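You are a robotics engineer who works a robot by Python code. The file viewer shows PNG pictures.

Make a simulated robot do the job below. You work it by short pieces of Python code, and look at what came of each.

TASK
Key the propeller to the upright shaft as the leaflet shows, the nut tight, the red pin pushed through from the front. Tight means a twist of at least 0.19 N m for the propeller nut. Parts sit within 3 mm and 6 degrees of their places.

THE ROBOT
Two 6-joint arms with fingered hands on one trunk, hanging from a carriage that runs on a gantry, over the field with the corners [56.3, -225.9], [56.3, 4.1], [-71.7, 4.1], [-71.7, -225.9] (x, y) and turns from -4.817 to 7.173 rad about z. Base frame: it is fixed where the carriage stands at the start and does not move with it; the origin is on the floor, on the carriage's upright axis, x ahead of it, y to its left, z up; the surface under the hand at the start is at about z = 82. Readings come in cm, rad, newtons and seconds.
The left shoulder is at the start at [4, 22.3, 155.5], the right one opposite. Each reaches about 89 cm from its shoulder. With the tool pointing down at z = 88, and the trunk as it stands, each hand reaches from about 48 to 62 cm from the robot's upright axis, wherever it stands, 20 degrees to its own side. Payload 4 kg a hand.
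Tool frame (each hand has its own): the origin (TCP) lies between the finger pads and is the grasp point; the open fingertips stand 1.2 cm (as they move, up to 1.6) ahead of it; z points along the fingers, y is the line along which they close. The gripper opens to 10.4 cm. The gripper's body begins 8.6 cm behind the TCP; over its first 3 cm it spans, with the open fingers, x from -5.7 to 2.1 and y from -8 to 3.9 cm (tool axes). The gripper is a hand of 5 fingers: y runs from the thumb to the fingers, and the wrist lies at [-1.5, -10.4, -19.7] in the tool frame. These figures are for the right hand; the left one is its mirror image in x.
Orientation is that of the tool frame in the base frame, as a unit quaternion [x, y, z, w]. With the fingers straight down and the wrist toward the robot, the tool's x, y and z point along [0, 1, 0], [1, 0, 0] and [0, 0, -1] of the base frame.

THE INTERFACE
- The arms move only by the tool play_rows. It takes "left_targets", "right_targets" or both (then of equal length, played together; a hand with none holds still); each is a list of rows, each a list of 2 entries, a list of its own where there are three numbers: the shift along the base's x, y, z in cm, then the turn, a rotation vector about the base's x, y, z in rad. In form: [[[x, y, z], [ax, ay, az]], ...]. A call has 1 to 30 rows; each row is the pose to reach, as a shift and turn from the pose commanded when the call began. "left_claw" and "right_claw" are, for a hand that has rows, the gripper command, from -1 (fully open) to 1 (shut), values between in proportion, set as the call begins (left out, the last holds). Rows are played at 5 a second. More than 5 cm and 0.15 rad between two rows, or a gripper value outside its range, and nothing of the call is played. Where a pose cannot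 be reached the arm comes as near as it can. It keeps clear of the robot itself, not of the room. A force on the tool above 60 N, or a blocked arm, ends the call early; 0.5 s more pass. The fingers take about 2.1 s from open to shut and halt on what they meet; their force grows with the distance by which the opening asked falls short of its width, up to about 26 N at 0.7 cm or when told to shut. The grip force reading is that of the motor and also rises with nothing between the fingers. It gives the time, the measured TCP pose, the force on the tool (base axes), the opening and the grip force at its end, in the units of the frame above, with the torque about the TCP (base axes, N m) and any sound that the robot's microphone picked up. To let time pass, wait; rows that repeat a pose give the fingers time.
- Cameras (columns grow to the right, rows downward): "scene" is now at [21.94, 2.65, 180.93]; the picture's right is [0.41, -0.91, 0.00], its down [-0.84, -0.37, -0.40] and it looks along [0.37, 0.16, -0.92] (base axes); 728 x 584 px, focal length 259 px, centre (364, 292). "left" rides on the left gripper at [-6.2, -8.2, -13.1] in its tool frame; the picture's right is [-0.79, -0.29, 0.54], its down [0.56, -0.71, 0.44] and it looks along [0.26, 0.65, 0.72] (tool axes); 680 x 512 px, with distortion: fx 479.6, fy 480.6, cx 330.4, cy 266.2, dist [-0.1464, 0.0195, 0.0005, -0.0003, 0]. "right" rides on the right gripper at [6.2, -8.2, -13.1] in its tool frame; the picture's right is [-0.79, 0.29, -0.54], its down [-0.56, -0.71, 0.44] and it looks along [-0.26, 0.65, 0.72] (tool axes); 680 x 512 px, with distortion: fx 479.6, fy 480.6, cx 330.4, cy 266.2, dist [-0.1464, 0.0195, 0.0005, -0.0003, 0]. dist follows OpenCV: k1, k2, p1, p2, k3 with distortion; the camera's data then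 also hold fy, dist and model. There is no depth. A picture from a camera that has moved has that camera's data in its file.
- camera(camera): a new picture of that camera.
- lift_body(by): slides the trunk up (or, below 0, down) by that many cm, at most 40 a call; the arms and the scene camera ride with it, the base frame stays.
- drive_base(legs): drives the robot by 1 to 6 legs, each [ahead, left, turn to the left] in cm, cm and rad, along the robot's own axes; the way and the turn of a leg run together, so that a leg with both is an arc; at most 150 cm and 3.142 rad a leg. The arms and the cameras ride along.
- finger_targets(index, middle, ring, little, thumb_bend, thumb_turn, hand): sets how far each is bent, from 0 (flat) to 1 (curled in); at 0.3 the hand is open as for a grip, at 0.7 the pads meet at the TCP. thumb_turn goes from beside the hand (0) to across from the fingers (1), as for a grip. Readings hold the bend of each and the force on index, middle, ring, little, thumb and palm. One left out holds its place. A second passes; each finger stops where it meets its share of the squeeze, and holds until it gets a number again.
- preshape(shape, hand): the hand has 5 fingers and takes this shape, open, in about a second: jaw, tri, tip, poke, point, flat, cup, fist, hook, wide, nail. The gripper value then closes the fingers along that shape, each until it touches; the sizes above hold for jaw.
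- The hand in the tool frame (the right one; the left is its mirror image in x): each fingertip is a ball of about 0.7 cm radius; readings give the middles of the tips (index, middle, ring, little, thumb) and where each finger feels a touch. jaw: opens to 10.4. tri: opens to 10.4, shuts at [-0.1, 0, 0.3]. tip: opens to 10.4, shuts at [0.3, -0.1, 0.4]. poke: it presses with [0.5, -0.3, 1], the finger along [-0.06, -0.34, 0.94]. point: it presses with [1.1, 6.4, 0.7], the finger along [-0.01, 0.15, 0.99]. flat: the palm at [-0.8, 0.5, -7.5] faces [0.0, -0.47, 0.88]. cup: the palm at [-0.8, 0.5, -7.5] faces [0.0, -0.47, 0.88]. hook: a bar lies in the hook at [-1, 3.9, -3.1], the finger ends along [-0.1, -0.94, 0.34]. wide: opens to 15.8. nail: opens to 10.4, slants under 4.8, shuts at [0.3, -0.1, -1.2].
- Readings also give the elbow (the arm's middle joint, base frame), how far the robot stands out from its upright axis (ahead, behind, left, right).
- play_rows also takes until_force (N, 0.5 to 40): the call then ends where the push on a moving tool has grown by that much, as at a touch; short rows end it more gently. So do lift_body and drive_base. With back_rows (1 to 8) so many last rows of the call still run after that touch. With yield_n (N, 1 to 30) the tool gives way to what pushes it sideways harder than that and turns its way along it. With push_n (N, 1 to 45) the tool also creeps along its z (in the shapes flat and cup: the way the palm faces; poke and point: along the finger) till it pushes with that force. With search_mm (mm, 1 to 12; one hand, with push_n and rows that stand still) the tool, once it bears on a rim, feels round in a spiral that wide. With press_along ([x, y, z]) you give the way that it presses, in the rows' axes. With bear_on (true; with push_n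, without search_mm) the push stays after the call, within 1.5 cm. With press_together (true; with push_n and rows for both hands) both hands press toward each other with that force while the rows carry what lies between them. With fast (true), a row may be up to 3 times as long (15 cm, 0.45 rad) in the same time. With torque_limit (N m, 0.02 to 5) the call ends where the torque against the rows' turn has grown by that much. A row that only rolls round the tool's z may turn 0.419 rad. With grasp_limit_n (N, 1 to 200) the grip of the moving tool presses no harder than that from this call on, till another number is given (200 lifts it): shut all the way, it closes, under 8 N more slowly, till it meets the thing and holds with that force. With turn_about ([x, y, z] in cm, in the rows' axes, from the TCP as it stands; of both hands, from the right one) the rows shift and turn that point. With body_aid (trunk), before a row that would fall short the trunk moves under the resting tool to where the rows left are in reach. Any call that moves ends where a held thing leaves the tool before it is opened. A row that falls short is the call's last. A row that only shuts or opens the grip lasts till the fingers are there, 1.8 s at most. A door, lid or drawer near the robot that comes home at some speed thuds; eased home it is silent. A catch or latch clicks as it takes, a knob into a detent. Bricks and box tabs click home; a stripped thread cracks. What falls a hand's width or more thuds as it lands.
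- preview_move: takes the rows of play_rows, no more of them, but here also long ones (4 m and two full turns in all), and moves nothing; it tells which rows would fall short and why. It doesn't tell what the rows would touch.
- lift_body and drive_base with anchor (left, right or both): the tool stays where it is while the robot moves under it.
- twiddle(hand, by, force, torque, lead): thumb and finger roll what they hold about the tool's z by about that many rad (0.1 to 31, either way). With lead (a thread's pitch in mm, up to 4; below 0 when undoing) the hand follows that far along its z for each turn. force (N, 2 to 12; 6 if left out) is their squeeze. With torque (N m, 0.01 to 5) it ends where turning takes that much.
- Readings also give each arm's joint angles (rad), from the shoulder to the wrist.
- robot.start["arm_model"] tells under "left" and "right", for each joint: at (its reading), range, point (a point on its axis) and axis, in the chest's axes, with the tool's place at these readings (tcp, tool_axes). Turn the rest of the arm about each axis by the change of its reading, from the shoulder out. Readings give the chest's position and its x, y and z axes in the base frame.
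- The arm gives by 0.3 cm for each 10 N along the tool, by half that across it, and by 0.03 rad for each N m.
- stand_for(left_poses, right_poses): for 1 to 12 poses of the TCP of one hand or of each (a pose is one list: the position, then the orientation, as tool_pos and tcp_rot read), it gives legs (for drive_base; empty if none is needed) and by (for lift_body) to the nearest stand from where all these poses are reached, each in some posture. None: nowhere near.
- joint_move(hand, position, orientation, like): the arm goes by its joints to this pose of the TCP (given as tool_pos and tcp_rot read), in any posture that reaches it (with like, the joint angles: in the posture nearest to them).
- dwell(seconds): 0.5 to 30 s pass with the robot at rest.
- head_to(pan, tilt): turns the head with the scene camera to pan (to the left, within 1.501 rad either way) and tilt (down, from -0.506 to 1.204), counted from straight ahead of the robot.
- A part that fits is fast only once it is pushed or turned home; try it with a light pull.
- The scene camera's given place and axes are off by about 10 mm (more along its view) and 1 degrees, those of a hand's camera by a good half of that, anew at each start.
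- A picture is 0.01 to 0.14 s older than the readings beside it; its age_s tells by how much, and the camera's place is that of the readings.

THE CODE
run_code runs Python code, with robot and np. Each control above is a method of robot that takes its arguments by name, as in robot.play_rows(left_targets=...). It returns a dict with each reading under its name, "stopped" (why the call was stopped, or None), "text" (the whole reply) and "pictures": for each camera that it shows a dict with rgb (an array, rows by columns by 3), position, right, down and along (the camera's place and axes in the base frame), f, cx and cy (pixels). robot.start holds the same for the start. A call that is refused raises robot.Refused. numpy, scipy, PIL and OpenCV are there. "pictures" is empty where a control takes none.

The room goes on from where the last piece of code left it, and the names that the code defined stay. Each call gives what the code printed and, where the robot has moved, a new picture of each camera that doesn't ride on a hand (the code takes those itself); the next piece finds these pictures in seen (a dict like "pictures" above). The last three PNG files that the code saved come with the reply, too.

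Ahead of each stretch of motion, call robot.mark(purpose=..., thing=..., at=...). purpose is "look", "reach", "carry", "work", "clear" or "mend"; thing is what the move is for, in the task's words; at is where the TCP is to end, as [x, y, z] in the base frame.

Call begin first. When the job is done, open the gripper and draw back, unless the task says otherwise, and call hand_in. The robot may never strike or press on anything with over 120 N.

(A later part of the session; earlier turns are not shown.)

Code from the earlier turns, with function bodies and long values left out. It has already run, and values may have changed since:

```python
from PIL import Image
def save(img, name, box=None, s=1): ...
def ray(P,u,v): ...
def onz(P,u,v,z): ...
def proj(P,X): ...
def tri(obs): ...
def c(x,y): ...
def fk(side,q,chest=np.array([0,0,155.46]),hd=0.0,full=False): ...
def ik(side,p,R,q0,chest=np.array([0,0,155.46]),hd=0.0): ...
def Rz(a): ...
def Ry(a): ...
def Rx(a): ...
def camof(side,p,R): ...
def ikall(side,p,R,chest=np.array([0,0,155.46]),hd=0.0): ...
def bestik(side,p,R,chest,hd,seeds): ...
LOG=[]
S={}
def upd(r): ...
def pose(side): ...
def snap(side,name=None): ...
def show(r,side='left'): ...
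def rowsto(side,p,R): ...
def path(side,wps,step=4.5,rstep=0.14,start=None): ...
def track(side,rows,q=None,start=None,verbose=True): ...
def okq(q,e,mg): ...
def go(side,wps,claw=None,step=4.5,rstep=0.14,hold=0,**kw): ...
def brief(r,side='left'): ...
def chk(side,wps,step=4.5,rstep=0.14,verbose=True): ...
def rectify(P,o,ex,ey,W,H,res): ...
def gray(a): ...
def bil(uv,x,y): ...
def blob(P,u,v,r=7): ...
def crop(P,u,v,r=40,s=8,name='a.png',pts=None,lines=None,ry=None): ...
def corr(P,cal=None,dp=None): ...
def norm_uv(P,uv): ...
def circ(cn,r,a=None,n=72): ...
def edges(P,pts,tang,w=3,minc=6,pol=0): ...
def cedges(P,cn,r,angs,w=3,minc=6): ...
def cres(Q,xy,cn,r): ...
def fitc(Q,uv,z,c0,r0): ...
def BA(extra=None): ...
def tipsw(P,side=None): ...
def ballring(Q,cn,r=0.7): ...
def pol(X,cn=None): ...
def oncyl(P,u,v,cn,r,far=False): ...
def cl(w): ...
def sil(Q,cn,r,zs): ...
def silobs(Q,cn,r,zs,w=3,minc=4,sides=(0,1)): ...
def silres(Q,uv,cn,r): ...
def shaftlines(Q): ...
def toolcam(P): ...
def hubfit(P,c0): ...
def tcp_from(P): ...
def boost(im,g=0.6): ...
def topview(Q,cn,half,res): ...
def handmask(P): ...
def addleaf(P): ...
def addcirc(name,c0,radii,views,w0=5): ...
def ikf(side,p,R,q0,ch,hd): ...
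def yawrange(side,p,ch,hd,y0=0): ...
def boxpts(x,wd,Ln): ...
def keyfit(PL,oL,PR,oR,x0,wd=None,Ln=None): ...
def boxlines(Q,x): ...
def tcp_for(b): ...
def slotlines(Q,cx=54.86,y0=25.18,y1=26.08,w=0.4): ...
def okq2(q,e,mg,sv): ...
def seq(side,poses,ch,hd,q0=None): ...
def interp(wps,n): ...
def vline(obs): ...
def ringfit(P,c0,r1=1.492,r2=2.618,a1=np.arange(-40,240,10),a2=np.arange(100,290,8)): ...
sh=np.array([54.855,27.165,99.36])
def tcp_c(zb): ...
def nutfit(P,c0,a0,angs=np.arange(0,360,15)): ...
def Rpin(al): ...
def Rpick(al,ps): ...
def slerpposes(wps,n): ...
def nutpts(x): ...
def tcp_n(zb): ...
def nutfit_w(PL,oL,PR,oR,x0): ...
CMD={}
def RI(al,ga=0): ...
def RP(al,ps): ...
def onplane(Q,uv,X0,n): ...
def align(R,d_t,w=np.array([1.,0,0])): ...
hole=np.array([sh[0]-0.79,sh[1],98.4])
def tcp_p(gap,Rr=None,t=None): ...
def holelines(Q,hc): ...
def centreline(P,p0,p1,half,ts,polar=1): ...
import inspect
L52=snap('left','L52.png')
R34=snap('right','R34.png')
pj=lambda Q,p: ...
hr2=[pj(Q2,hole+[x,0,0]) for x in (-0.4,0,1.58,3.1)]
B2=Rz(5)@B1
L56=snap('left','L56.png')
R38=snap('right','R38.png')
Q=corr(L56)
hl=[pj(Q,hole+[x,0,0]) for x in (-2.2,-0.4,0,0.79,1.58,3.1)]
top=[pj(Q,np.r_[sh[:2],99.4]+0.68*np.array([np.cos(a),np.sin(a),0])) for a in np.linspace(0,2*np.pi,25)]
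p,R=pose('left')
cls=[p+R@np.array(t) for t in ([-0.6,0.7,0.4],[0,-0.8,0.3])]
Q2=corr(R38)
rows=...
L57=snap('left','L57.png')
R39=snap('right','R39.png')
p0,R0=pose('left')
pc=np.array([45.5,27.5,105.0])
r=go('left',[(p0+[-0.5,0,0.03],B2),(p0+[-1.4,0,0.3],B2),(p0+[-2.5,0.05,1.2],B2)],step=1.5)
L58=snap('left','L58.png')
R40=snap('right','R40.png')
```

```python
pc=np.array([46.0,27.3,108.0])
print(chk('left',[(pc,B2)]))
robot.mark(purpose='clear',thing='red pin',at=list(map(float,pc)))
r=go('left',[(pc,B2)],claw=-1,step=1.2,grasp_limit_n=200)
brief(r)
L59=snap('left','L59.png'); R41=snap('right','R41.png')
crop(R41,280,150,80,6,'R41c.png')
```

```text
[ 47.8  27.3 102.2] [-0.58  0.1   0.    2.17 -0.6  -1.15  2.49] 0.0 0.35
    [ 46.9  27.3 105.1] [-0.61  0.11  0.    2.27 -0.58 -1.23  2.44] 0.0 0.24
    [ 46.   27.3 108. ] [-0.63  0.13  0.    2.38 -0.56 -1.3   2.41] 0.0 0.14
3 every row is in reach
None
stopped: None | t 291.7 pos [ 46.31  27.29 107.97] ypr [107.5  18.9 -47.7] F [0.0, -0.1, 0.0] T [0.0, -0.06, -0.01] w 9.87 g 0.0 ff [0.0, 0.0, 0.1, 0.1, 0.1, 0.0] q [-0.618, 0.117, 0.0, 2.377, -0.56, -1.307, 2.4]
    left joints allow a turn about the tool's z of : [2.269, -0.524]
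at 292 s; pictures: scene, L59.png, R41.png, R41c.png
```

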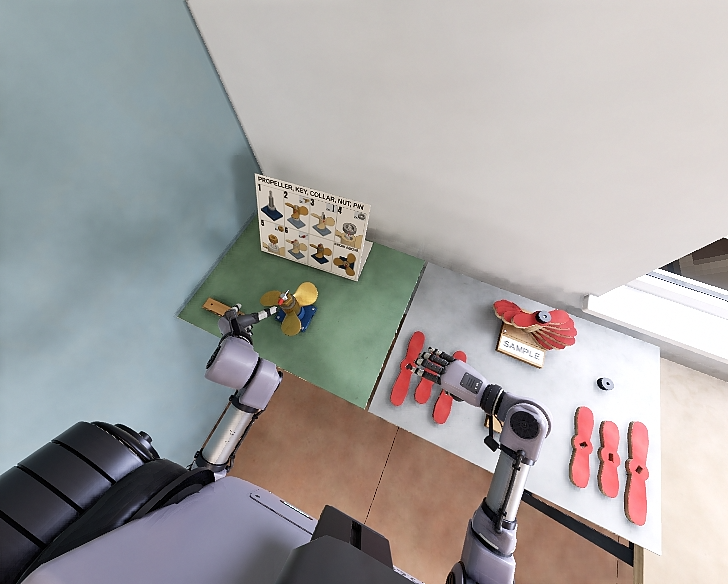

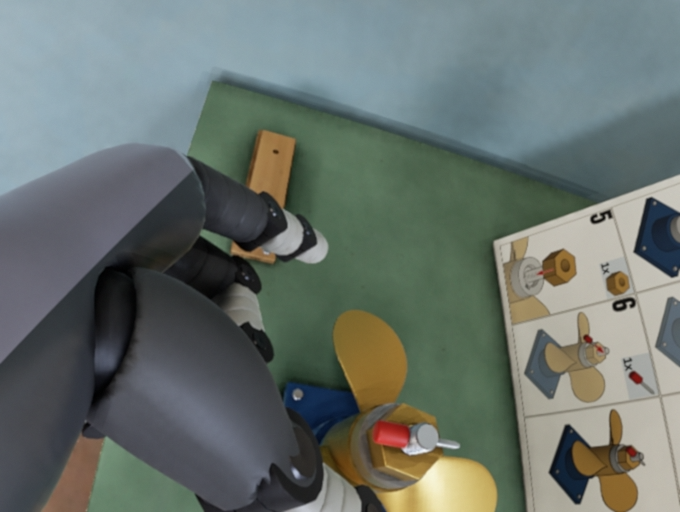

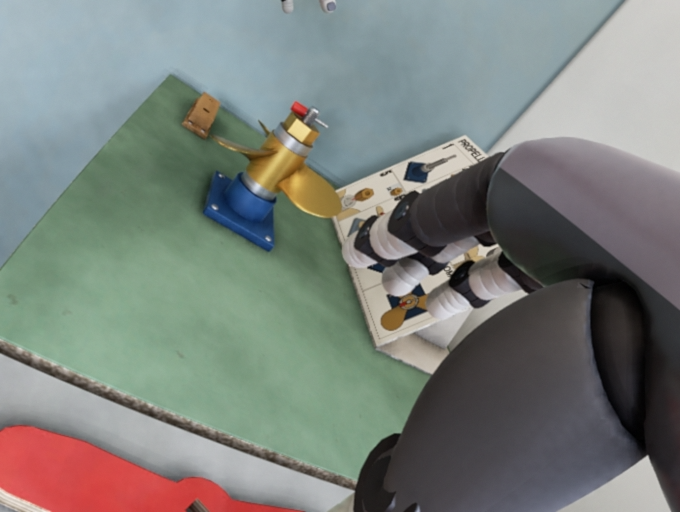

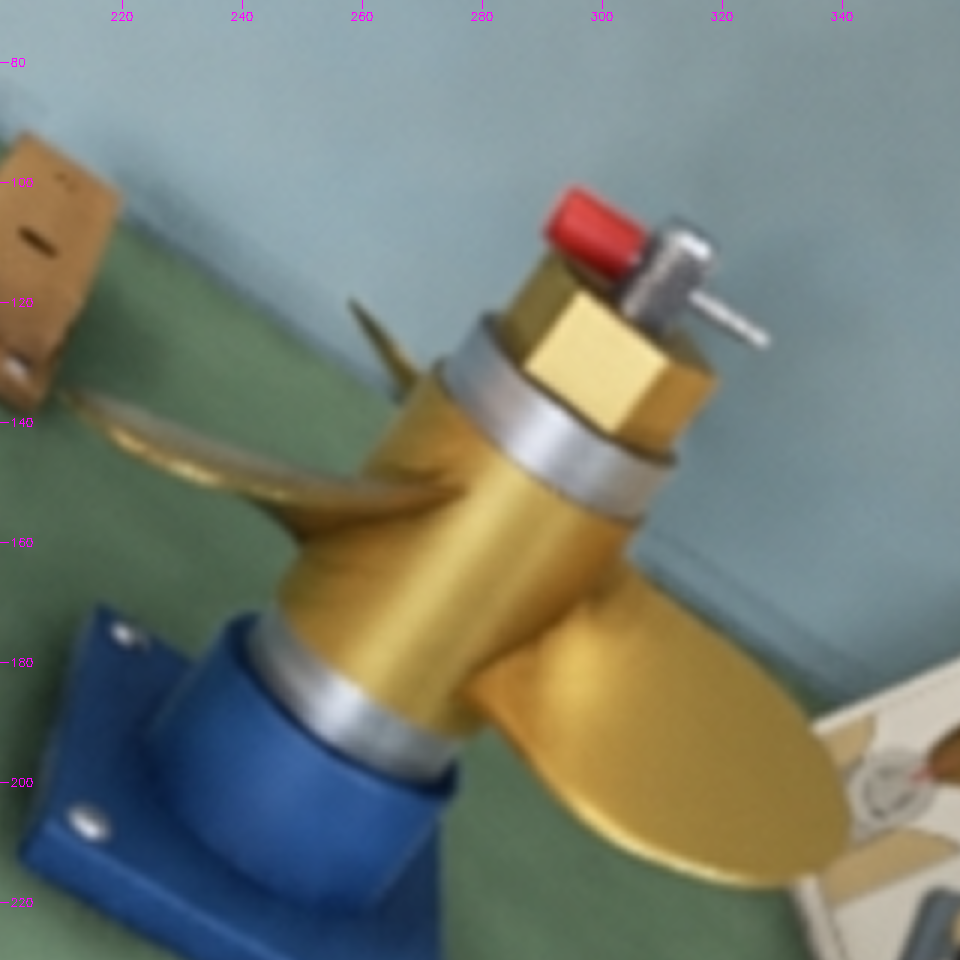

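```python
a=crop(R34,298,130,30,8,None); b=crop(R41,298,130,30,8,None)
Image.fromarray(np.hstack([a,b])).save('cmp.png')
im=crop(L59,590,410,90,5,None,ry=100)
Image.fromarray(np.ascontiguousarray(np.rot90(im))).save('leaf.png')
Qa=corr(L58); Q2=corr(R40)
print(tri([(Qa,513.8,415.3),(Q2,327.4,126.9)]), tri([(Qa,398.5,394),(Q2,292.7,104.5)]))
```

```text
(array([57.544, 27.074, 98.516]), [array([-1.1, -0.2]), array([0.4, 0. ])]) (array([52.369, 27.311, 98.169]), [array([-1.3, -0.3]), array([0.4, 0.1])])
at 292 s; pictures: cmp.png, leaf.png
```

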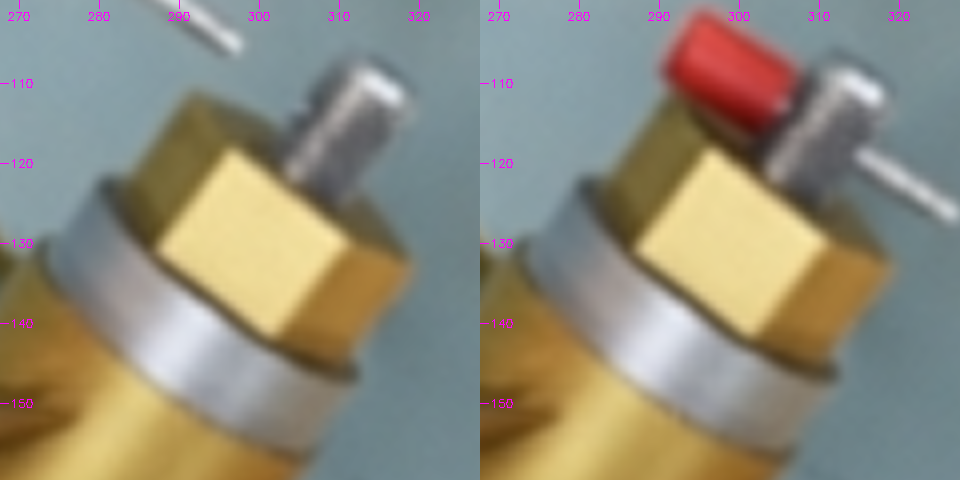

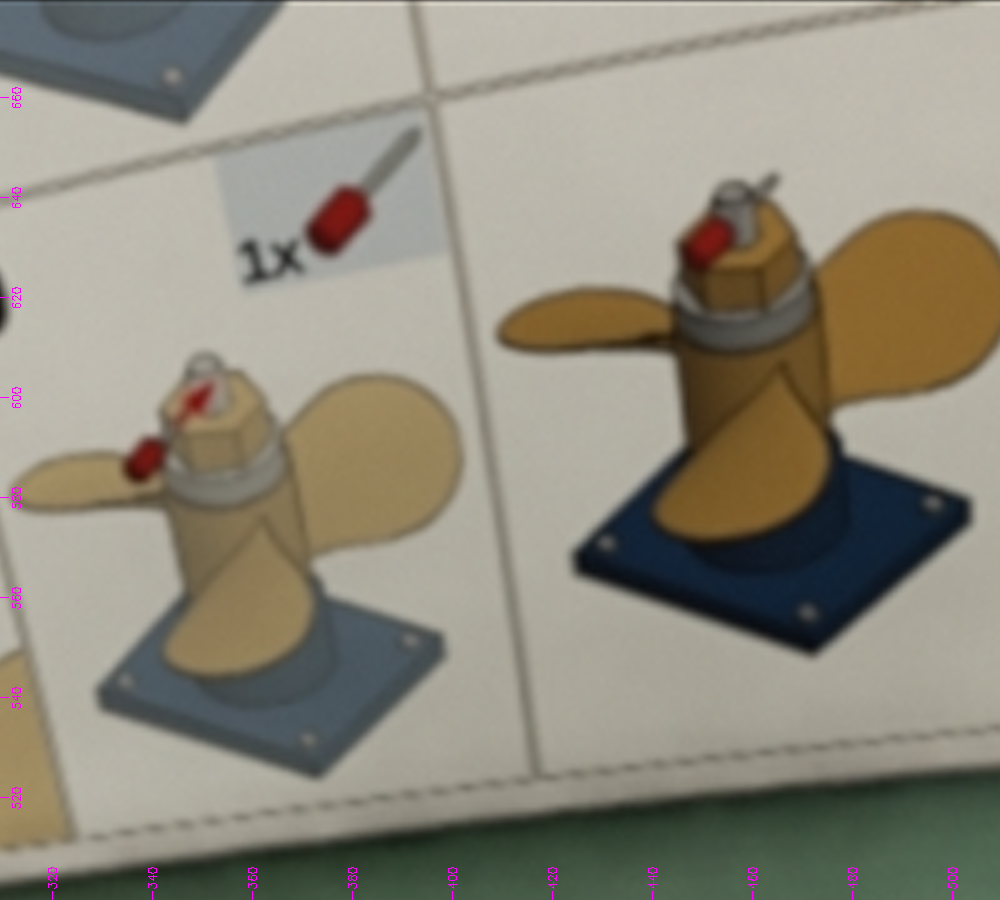

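```python
Qa=corr(L58); Q2=corr(R41)
def slope(Q,yaw,pit):
    d=np.array([np.cos(np.radians(yaw))*np.cos(np.radians(pit)),np.sin(np.radians(yaw))*np.cos(np.radians(pit)),np.sin(np.radians(pit))])
    c=hole+[0.79,0,0]
    a,b=pj(Q,c-2.3*d),pj(Q,c+2.4*d); return (b[1]-a[1])/(b[0]-a[0])
for y in (0,-2,-4):
    print(y,[(p,round(slope(Qa,y,p),3),round(slope(Q2,y,p),3)) for p in (0,2,3,4)])
crop(L58,452,400,70,8,'L58c.png',ry=32)
crop(R41,240,210,48,10,'R41b.png')
crop(R41,309,114,24,20,'R41p.png',ry=18)
```

```text
0 [(0, np.float64(0.155), np.float64(0.73)), (2, np.float64(0.144), np.float64(0.677)), (3, np.float64(0.139), np.float64(0.652)), (4, np.float64(0.134), np.float64(0.627))]
-2 [(0, np.float64(0.195), np.float64(0.74)), (2, np.float64(0.183), np.float64(0.687)), (3, np.float64(0.178), np.float64(0.662)), (4, np.float64(0.172), np.float64(0.637))]
-4 [(0, np.float64(0.235), np.float64(0.75)), (2, np.float64(0.222), np.float64(0.697)), (3, np.float64(0.216), np.float64(0.671)), (4, np.float64(0.211), np.float64(0.646))]
at 292 s; pictures: L58c.png, R41b.png, R41p.png
```

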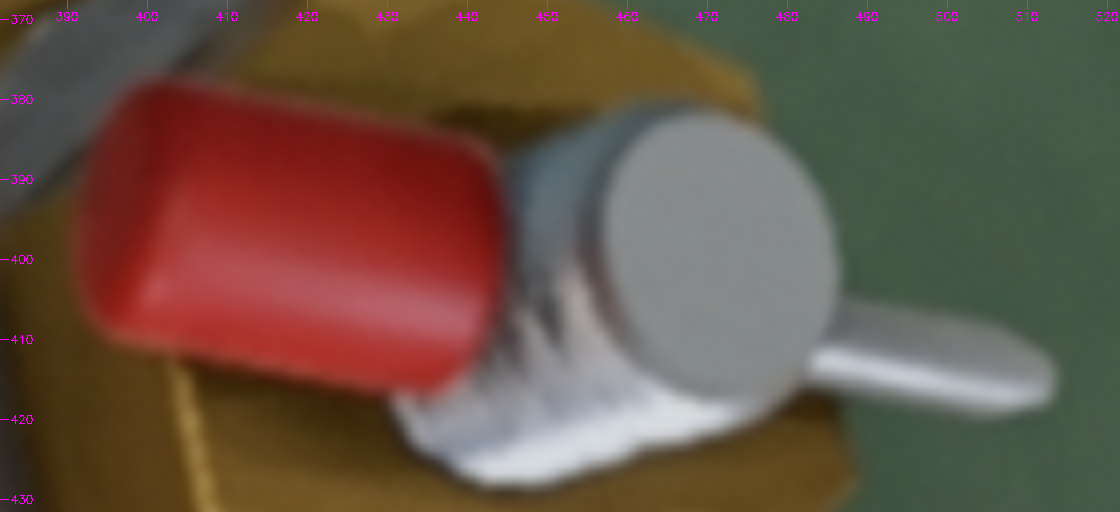

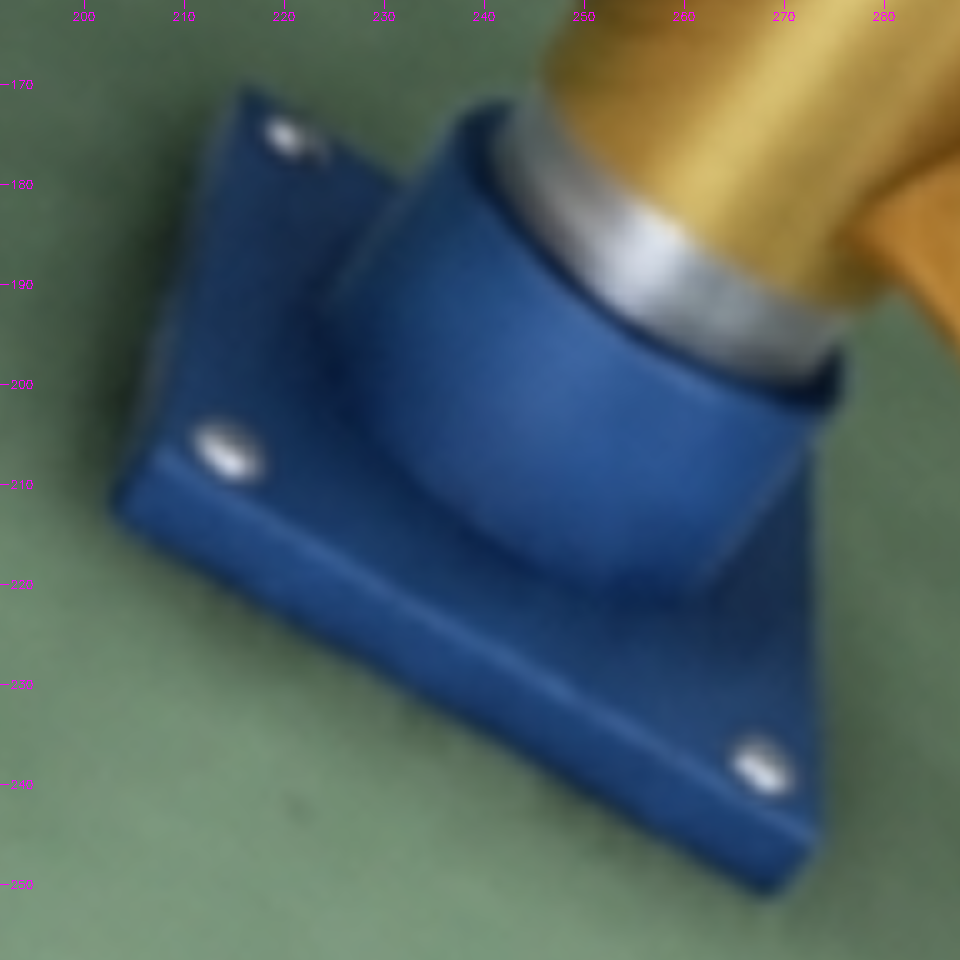

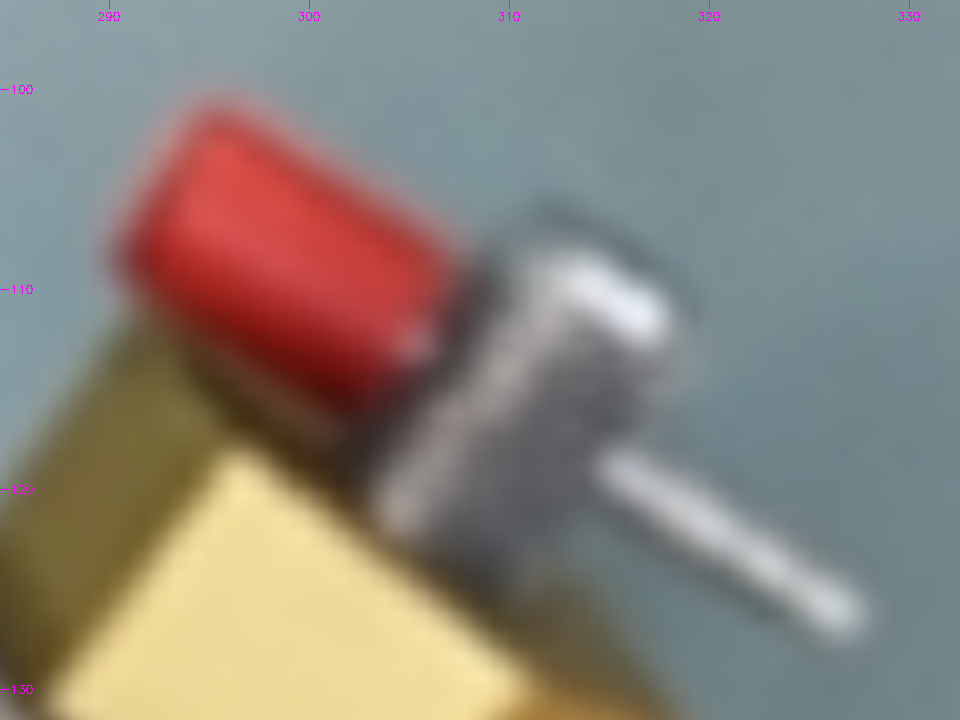

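```python
z=83.0
f=lambda Q,u,v: np.ravel(onz(Q,u,v,z))
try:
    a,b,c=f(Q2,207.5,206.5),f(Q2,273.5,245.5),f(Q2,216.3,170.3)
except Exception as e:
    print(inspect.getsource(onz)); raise
print(a,b,c,np.degrees(np.arctan2(*(b-a)[[1,0]])),np.degrees(np.arctan2(*(c-a)[[1,0]]))-90)
Qb=corr(L52)
crop(L52,345,360,70,7,'pl.png',ry=30)
Qc=corr(L59)
crop(L59,320,400,50,8,'pl2.png',ry=30)
print(len(LOG),[ (P['id'],P['side'],np.round(P['pose'][0],0).tolist()) for P in LOG if P['side']=='left'][:30])
```

```text
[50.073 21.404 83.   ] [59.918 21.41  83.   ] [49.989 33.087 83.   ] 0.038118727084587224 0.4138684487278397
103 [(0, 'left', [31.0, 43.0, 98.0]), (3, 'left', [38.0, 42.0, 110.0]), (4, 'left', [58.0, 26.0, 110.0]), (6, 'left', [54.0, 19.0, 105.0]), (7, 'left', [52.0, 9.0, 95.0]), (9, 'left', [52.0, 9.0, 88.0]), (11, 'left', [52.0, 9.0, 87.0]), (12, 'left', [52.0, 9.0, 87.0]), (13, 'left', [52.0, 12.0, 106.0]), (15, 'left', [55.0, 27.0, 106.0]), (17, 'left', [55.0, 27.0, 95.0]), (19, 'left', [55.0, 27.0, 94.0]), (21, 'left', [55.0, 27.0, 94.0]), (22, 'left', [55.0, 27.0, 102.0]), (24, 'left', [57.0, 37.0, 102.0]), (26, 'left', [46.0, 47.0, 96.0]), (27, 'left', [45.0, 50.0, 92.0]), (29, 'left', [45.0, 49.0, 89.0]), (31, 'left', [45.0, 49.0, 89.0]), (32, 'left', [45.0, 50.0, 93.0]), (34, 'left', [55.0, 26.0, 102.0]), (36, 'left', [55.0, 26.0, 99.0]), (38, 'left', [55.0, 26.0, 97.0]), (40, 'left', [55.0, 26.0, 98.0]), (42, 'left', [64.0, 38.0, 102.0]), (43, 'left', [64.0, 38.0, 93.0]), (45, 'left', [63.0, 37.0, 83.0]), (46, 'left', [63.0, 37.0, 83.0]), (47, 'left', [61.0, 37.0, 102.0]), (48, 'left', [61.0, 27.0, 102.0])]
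at 292 s; pictures: pl.png, pl2.png
```

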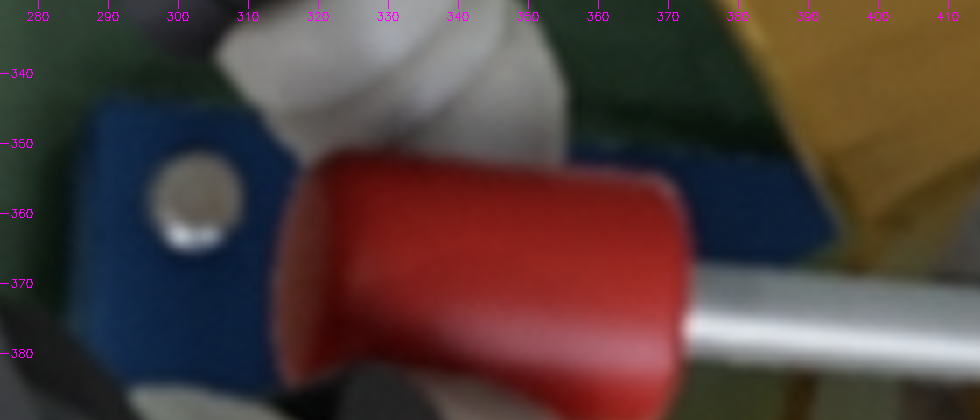

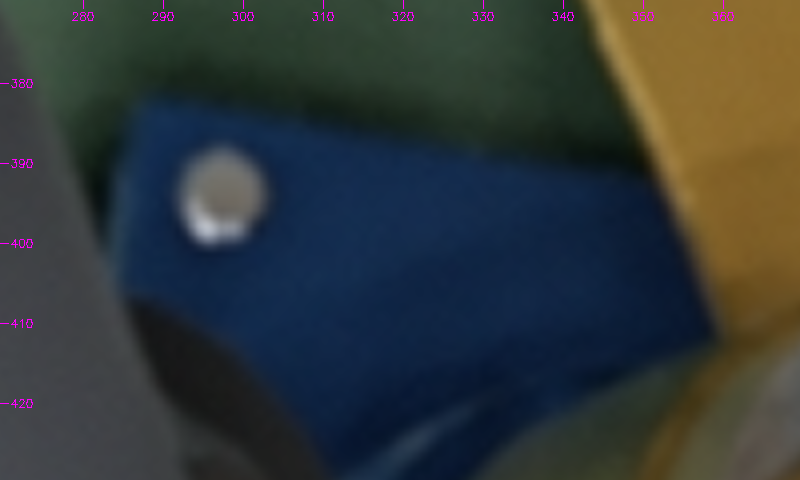

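```python
a,b=f(Qc,288,381.7),f(Qc,351,391.5); print(a,b,np.degrees(np.arctan2(*(b-a)[[1,0]])))
a,b=f(Qb,289,344),f(Qb,387,352); print(a,b,np.degrees(np.arctan2(*(b-a)[[1,0]])))
print([(y,round(slope(Qc,y,3.6),3)) for y in (0,-1,-2,-3,-4)])
crop(L59,416,438,50,10,'p59.png',ry=24)
```

```text
[49.773 33.133 83.   ] [55.649 33.236 83.   ] 1.0008063198887323
[49.897 33.243 83.   ] [57.246 33.359 83.   ] 0.9060603610398232
[(0, np.float64(0.12)), (-1, np.float64(0.139)), (-2, np.float64(0.158)), (-3, np.float64(0.177)), (-4, np.float64(0.197))]
at 292 s; pictures: p59.png
```

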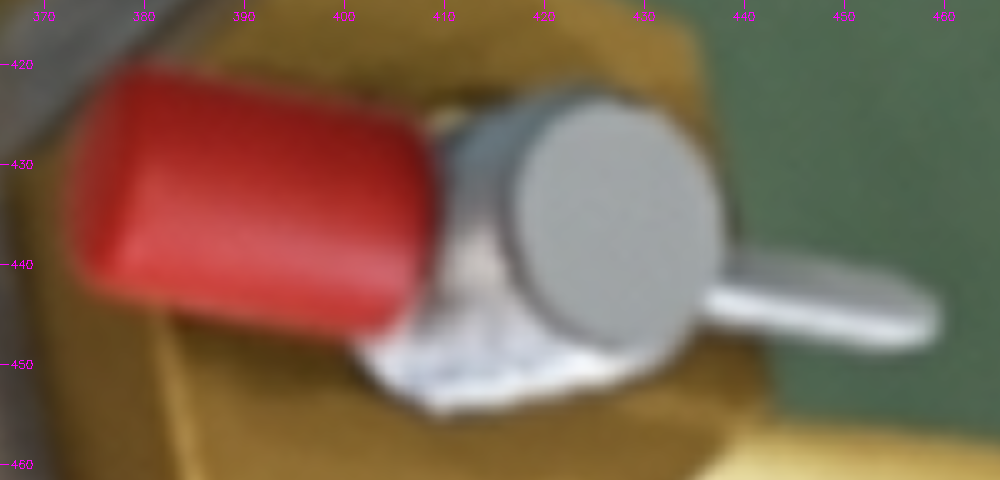

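```python
def avg(side,n=8):
    Ps=[robot.camera(camera=side)['pictures'][side] for _ in range(n)]
    return np.mean([P['rgb'].astype(float) for P in Ps],0), np.std([P['rgb'].astype(float) for P in Ps],0).mean()
AR,s1=avg('right'); AL,s2=avg('left'); print(s1,s2)
from scipy.ndimage import map_coordinates as mc
def edge(img,p,q,w=2.5,n=12,ch=None):
    p,q=np.array(p,float),np.array(q,float); d=(q-p)/np.linalg.norm(q-p); nn=np.array([-d[1],d[0]])
    out=[]
    ts=np.linspace(-w,w,51)
    for s in np.linspace(0,1,n):
        c=p+s*(q-p); pts=c+ts[:,None]*nn
        v=np.stack([mc(img[...,k],[pts[:,1],pts[:,0]],order=3,prefilter=True) for k in range(3)],1)
        g=np.linalg.norm(np.gradient(v,axis=0),axis=1) if ch is None else np.abs(np.gradient(v@ch))
        g=np.clip(g-0.5*g.max(),0,None); out.append(c+(g*ts).sum()/g.sum()*nn)
    return np.array(out)
sub=lambda A,u0,v0,u1,v1:(A[v0:v1,u0:u1],np.array([u0,v0]))
I,o=sub(AR,190,80,360,260)
E=lambda p,q,**k: edge(I,np.array(p)-o,np.array(q)-o,**k)+o
segs={'headtop':((297.5,100.8),(305.5,106.8)),'headbot':((292,110.8),(300,116)),
'nuttop':((298,119.2),(309.5,128.7)),'nutL':((295,120),(288.8,128.5)),'nutR':((309.8,132),(303.5,139.7)),
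'hubL':((270,134),(261,146.5)),'hubL2':((254,160.5),(247,167.5)),'plate':((206,215.5),(265,249.5))}
res={k:E(*v) for k,v in segs.items()}
im=crop({'rgb':AR.clip(0,255)},295,125,40,12,'e.png',pts=np.vstack(list(res.values())))
for k,v in res.items(): print(k,np.round(v[0],1),np.round(v[-1],1),np.polyfit(v[:,0],v[:,1],1)[0].round(3))
```

```text
4.753876990100284 7.054894939520494
headtop [296.9 101.5] [305.4 107. ] 0.641
headbot [292.4 110.2] [300.1 115.9] 0.786
nuttop [298.1 119.1] [309.7 128.4] 0.799
nutL [294.9 119.9] [288.6 128.3] -1.341
nutR [309.3 131.6] [303.4 139.6] -1.318
hubL [268.8 133.2] [260.8 146.3] -1.648
hubL2 [253.9 160.4] [246.1 166.6] -0.86
plate [205.8 215.8] [264.8 249.9] 0.581
at 292 s; pictures: e.png
```

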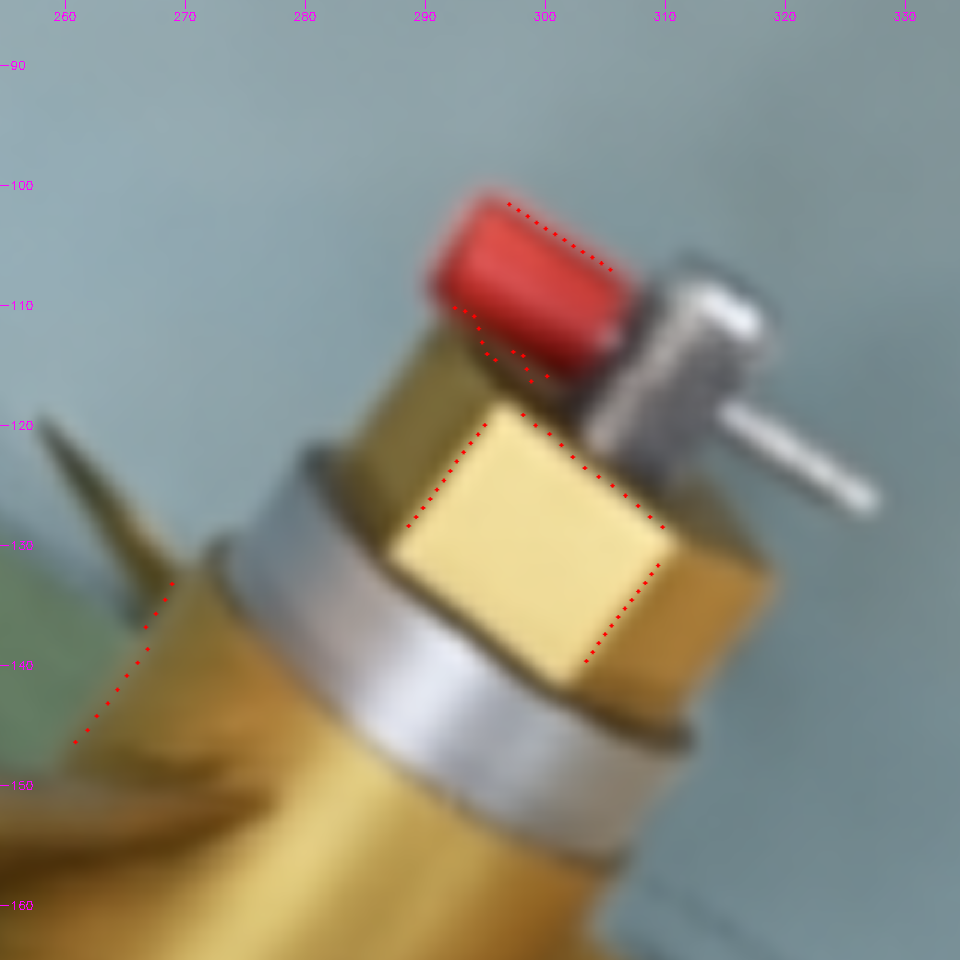

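```python
def ridge(img,p,q,fn,w=3,n=12):
    p,q=np.array(p,float),np.array(q,float); d=(q-p)/np.linalg.norm(q-p); nn=np.array([-d[1],d[0]]); ts=np.linspace(-w,w,81); out=[]
    G=fn(img)
    for s in np.linspace(0,1,n):
        c=p+s*(q-p); pts=c+ts[:,None]*nn
        v=mc(G,[pts[:,1],pts[:,0]],order=1); v=np.clip(v-(v.min()+0.5*(v.max()-v.min())),0,None)
        out.append(c+(v*ts).sum()/v.sum()*nn)
    return np.array(out)
sk=ridge(AR,(316.5,119.5),(324.5,124.7),lambda a:a.sum(2))
print('shank ridge slope R',np.polyfit(sk[:,0],sk[:,1],1)[0])
hd=ridge(AR,(294.7,105.6),(302.5,110.8),lambda a:(a[...,0]-a[...,1])/(a.sum(2)+30),w=7)
print('head slope',np.polyfit(hd[:,0],hd[:,1],1)[0], 'head->shank',(sk.mean(0)-hd.mean(0))[1]/(sk.mean(0)-hd.mean(0))[0], hd.mean(0), sk.mean(0))
print([(p,round(slope(Q2,-3,p),3)) for p in (2,3,3.5,4,4.5,5)])
# upright check
ax=np.array([pj(Q2,np.r_[sh[:2],z]) for z in (99.4,97.4,95.3,94.3,88,87,83)])
print(ax.round(1))
rings=[[pj(Q2,np.r_[sh[:2],z]+rr*np.array([np.cos(a),np.sin(a),0])) for a in np.linspace(0,2*np.pi,50)] for z,rr in ((99.4,0.72),(83.0,3.5))]
crop({'rgb':AR.clip(0,255)},270,168,75,7,'e.png',pts=list(ax)+list(sk)+list(hd),lines=rings)
I,o=sub(AL,270,360,480,470)
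E=lambda p,q,**k: edge(I,np.array(p)-o,np.array(q)-o,**k)+o
e={'ht':E((382,420.2),(403,424.3),w=2),'hb':E((379,443.6),(400,447.3),w=2),'st':E((441,438.5),(452,440.3),w=2),'sb':E((441,447),(452,448.6),w=2),'pl':E((291,382.2),(348,391),w=2,ch=np.array([0,-0.3,1]))}
for k,v in e.items(): print(k,v.mean(0).round(2),np.polyfit(v[:,0],v[:,1],1)[0].round(3))
h=(e['ht'].mean(0)+e['hb'].mean(0))/2; s=(e['st'].mean(0)+e['sb'].mean(0))/2
print('L slope',(s-h)[1]/(s-h)[0])
P=np.array([f(Qc,*x) for x in e['pl']]); print('plate yaw',np.degrees(np.arctan(np.polyfit(P[:,0],P[:,1],1)[0])))
crop({'rgb':AL.clip(0,255)},375,420,95,5,'e2.png',pts=np.vstack(list(e.values())),ry=50)
```

```text
shank ridge slope R 0.6497972360805607
head slope 0.6699184498804194 head->shank 0.5653209852426893 [297.913 109.231] [320.547 122.027]
[(2, np.float64(0.692)), (3, np.float64(0.666)), (3.5, np.float64(0.654)), (4, np.float64(0.642)), (4.5, np.float64(0.629)), (5, np.float64(0.617))]
[[315.3 108.8]
 [305.7 121.5]
 [295.8 134.5]
 [291.2 140.7]
 [263.3 178. ]
 [259.1 183.7]
 [242.7 205.9]]
ht [392.43 422.59] 0.179
hb [389.47 445.6 ] 0.185
st [446.53 439.22] 0.201
sb [446.62 447.  ] 0.177
pl [319.45 386.92] 0.17
L slope 0.1620620713718408
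plate yaw 0.1765373203678037
at 292 s; pictures: e.png, e2.png
```

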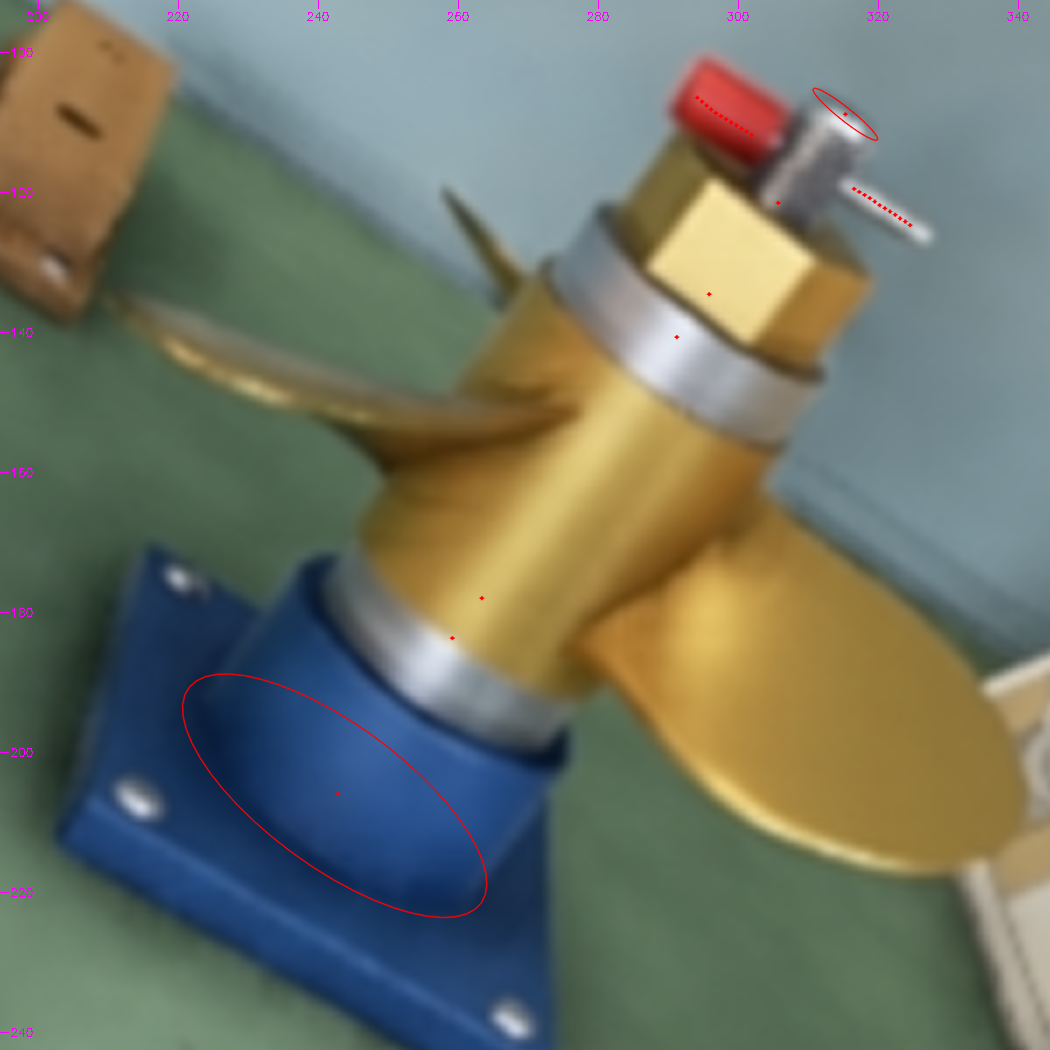

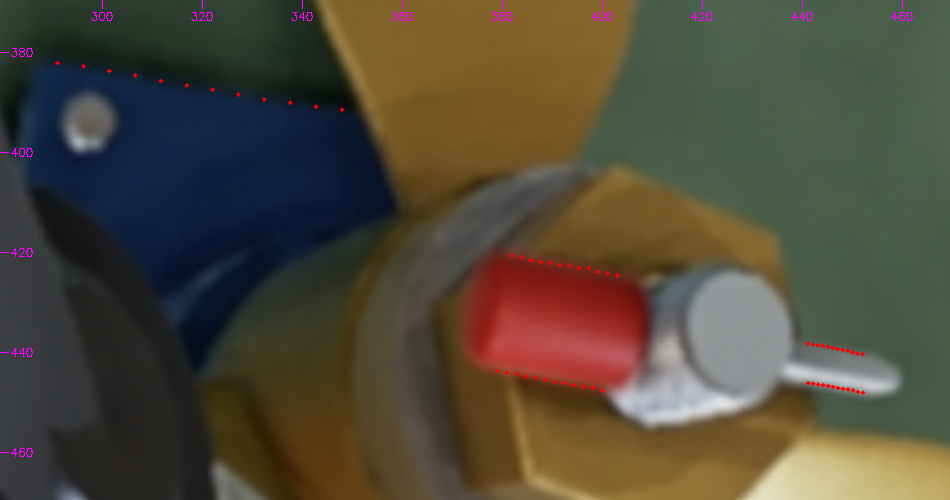

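Request:
hand_in()

```text
Handed in.
```

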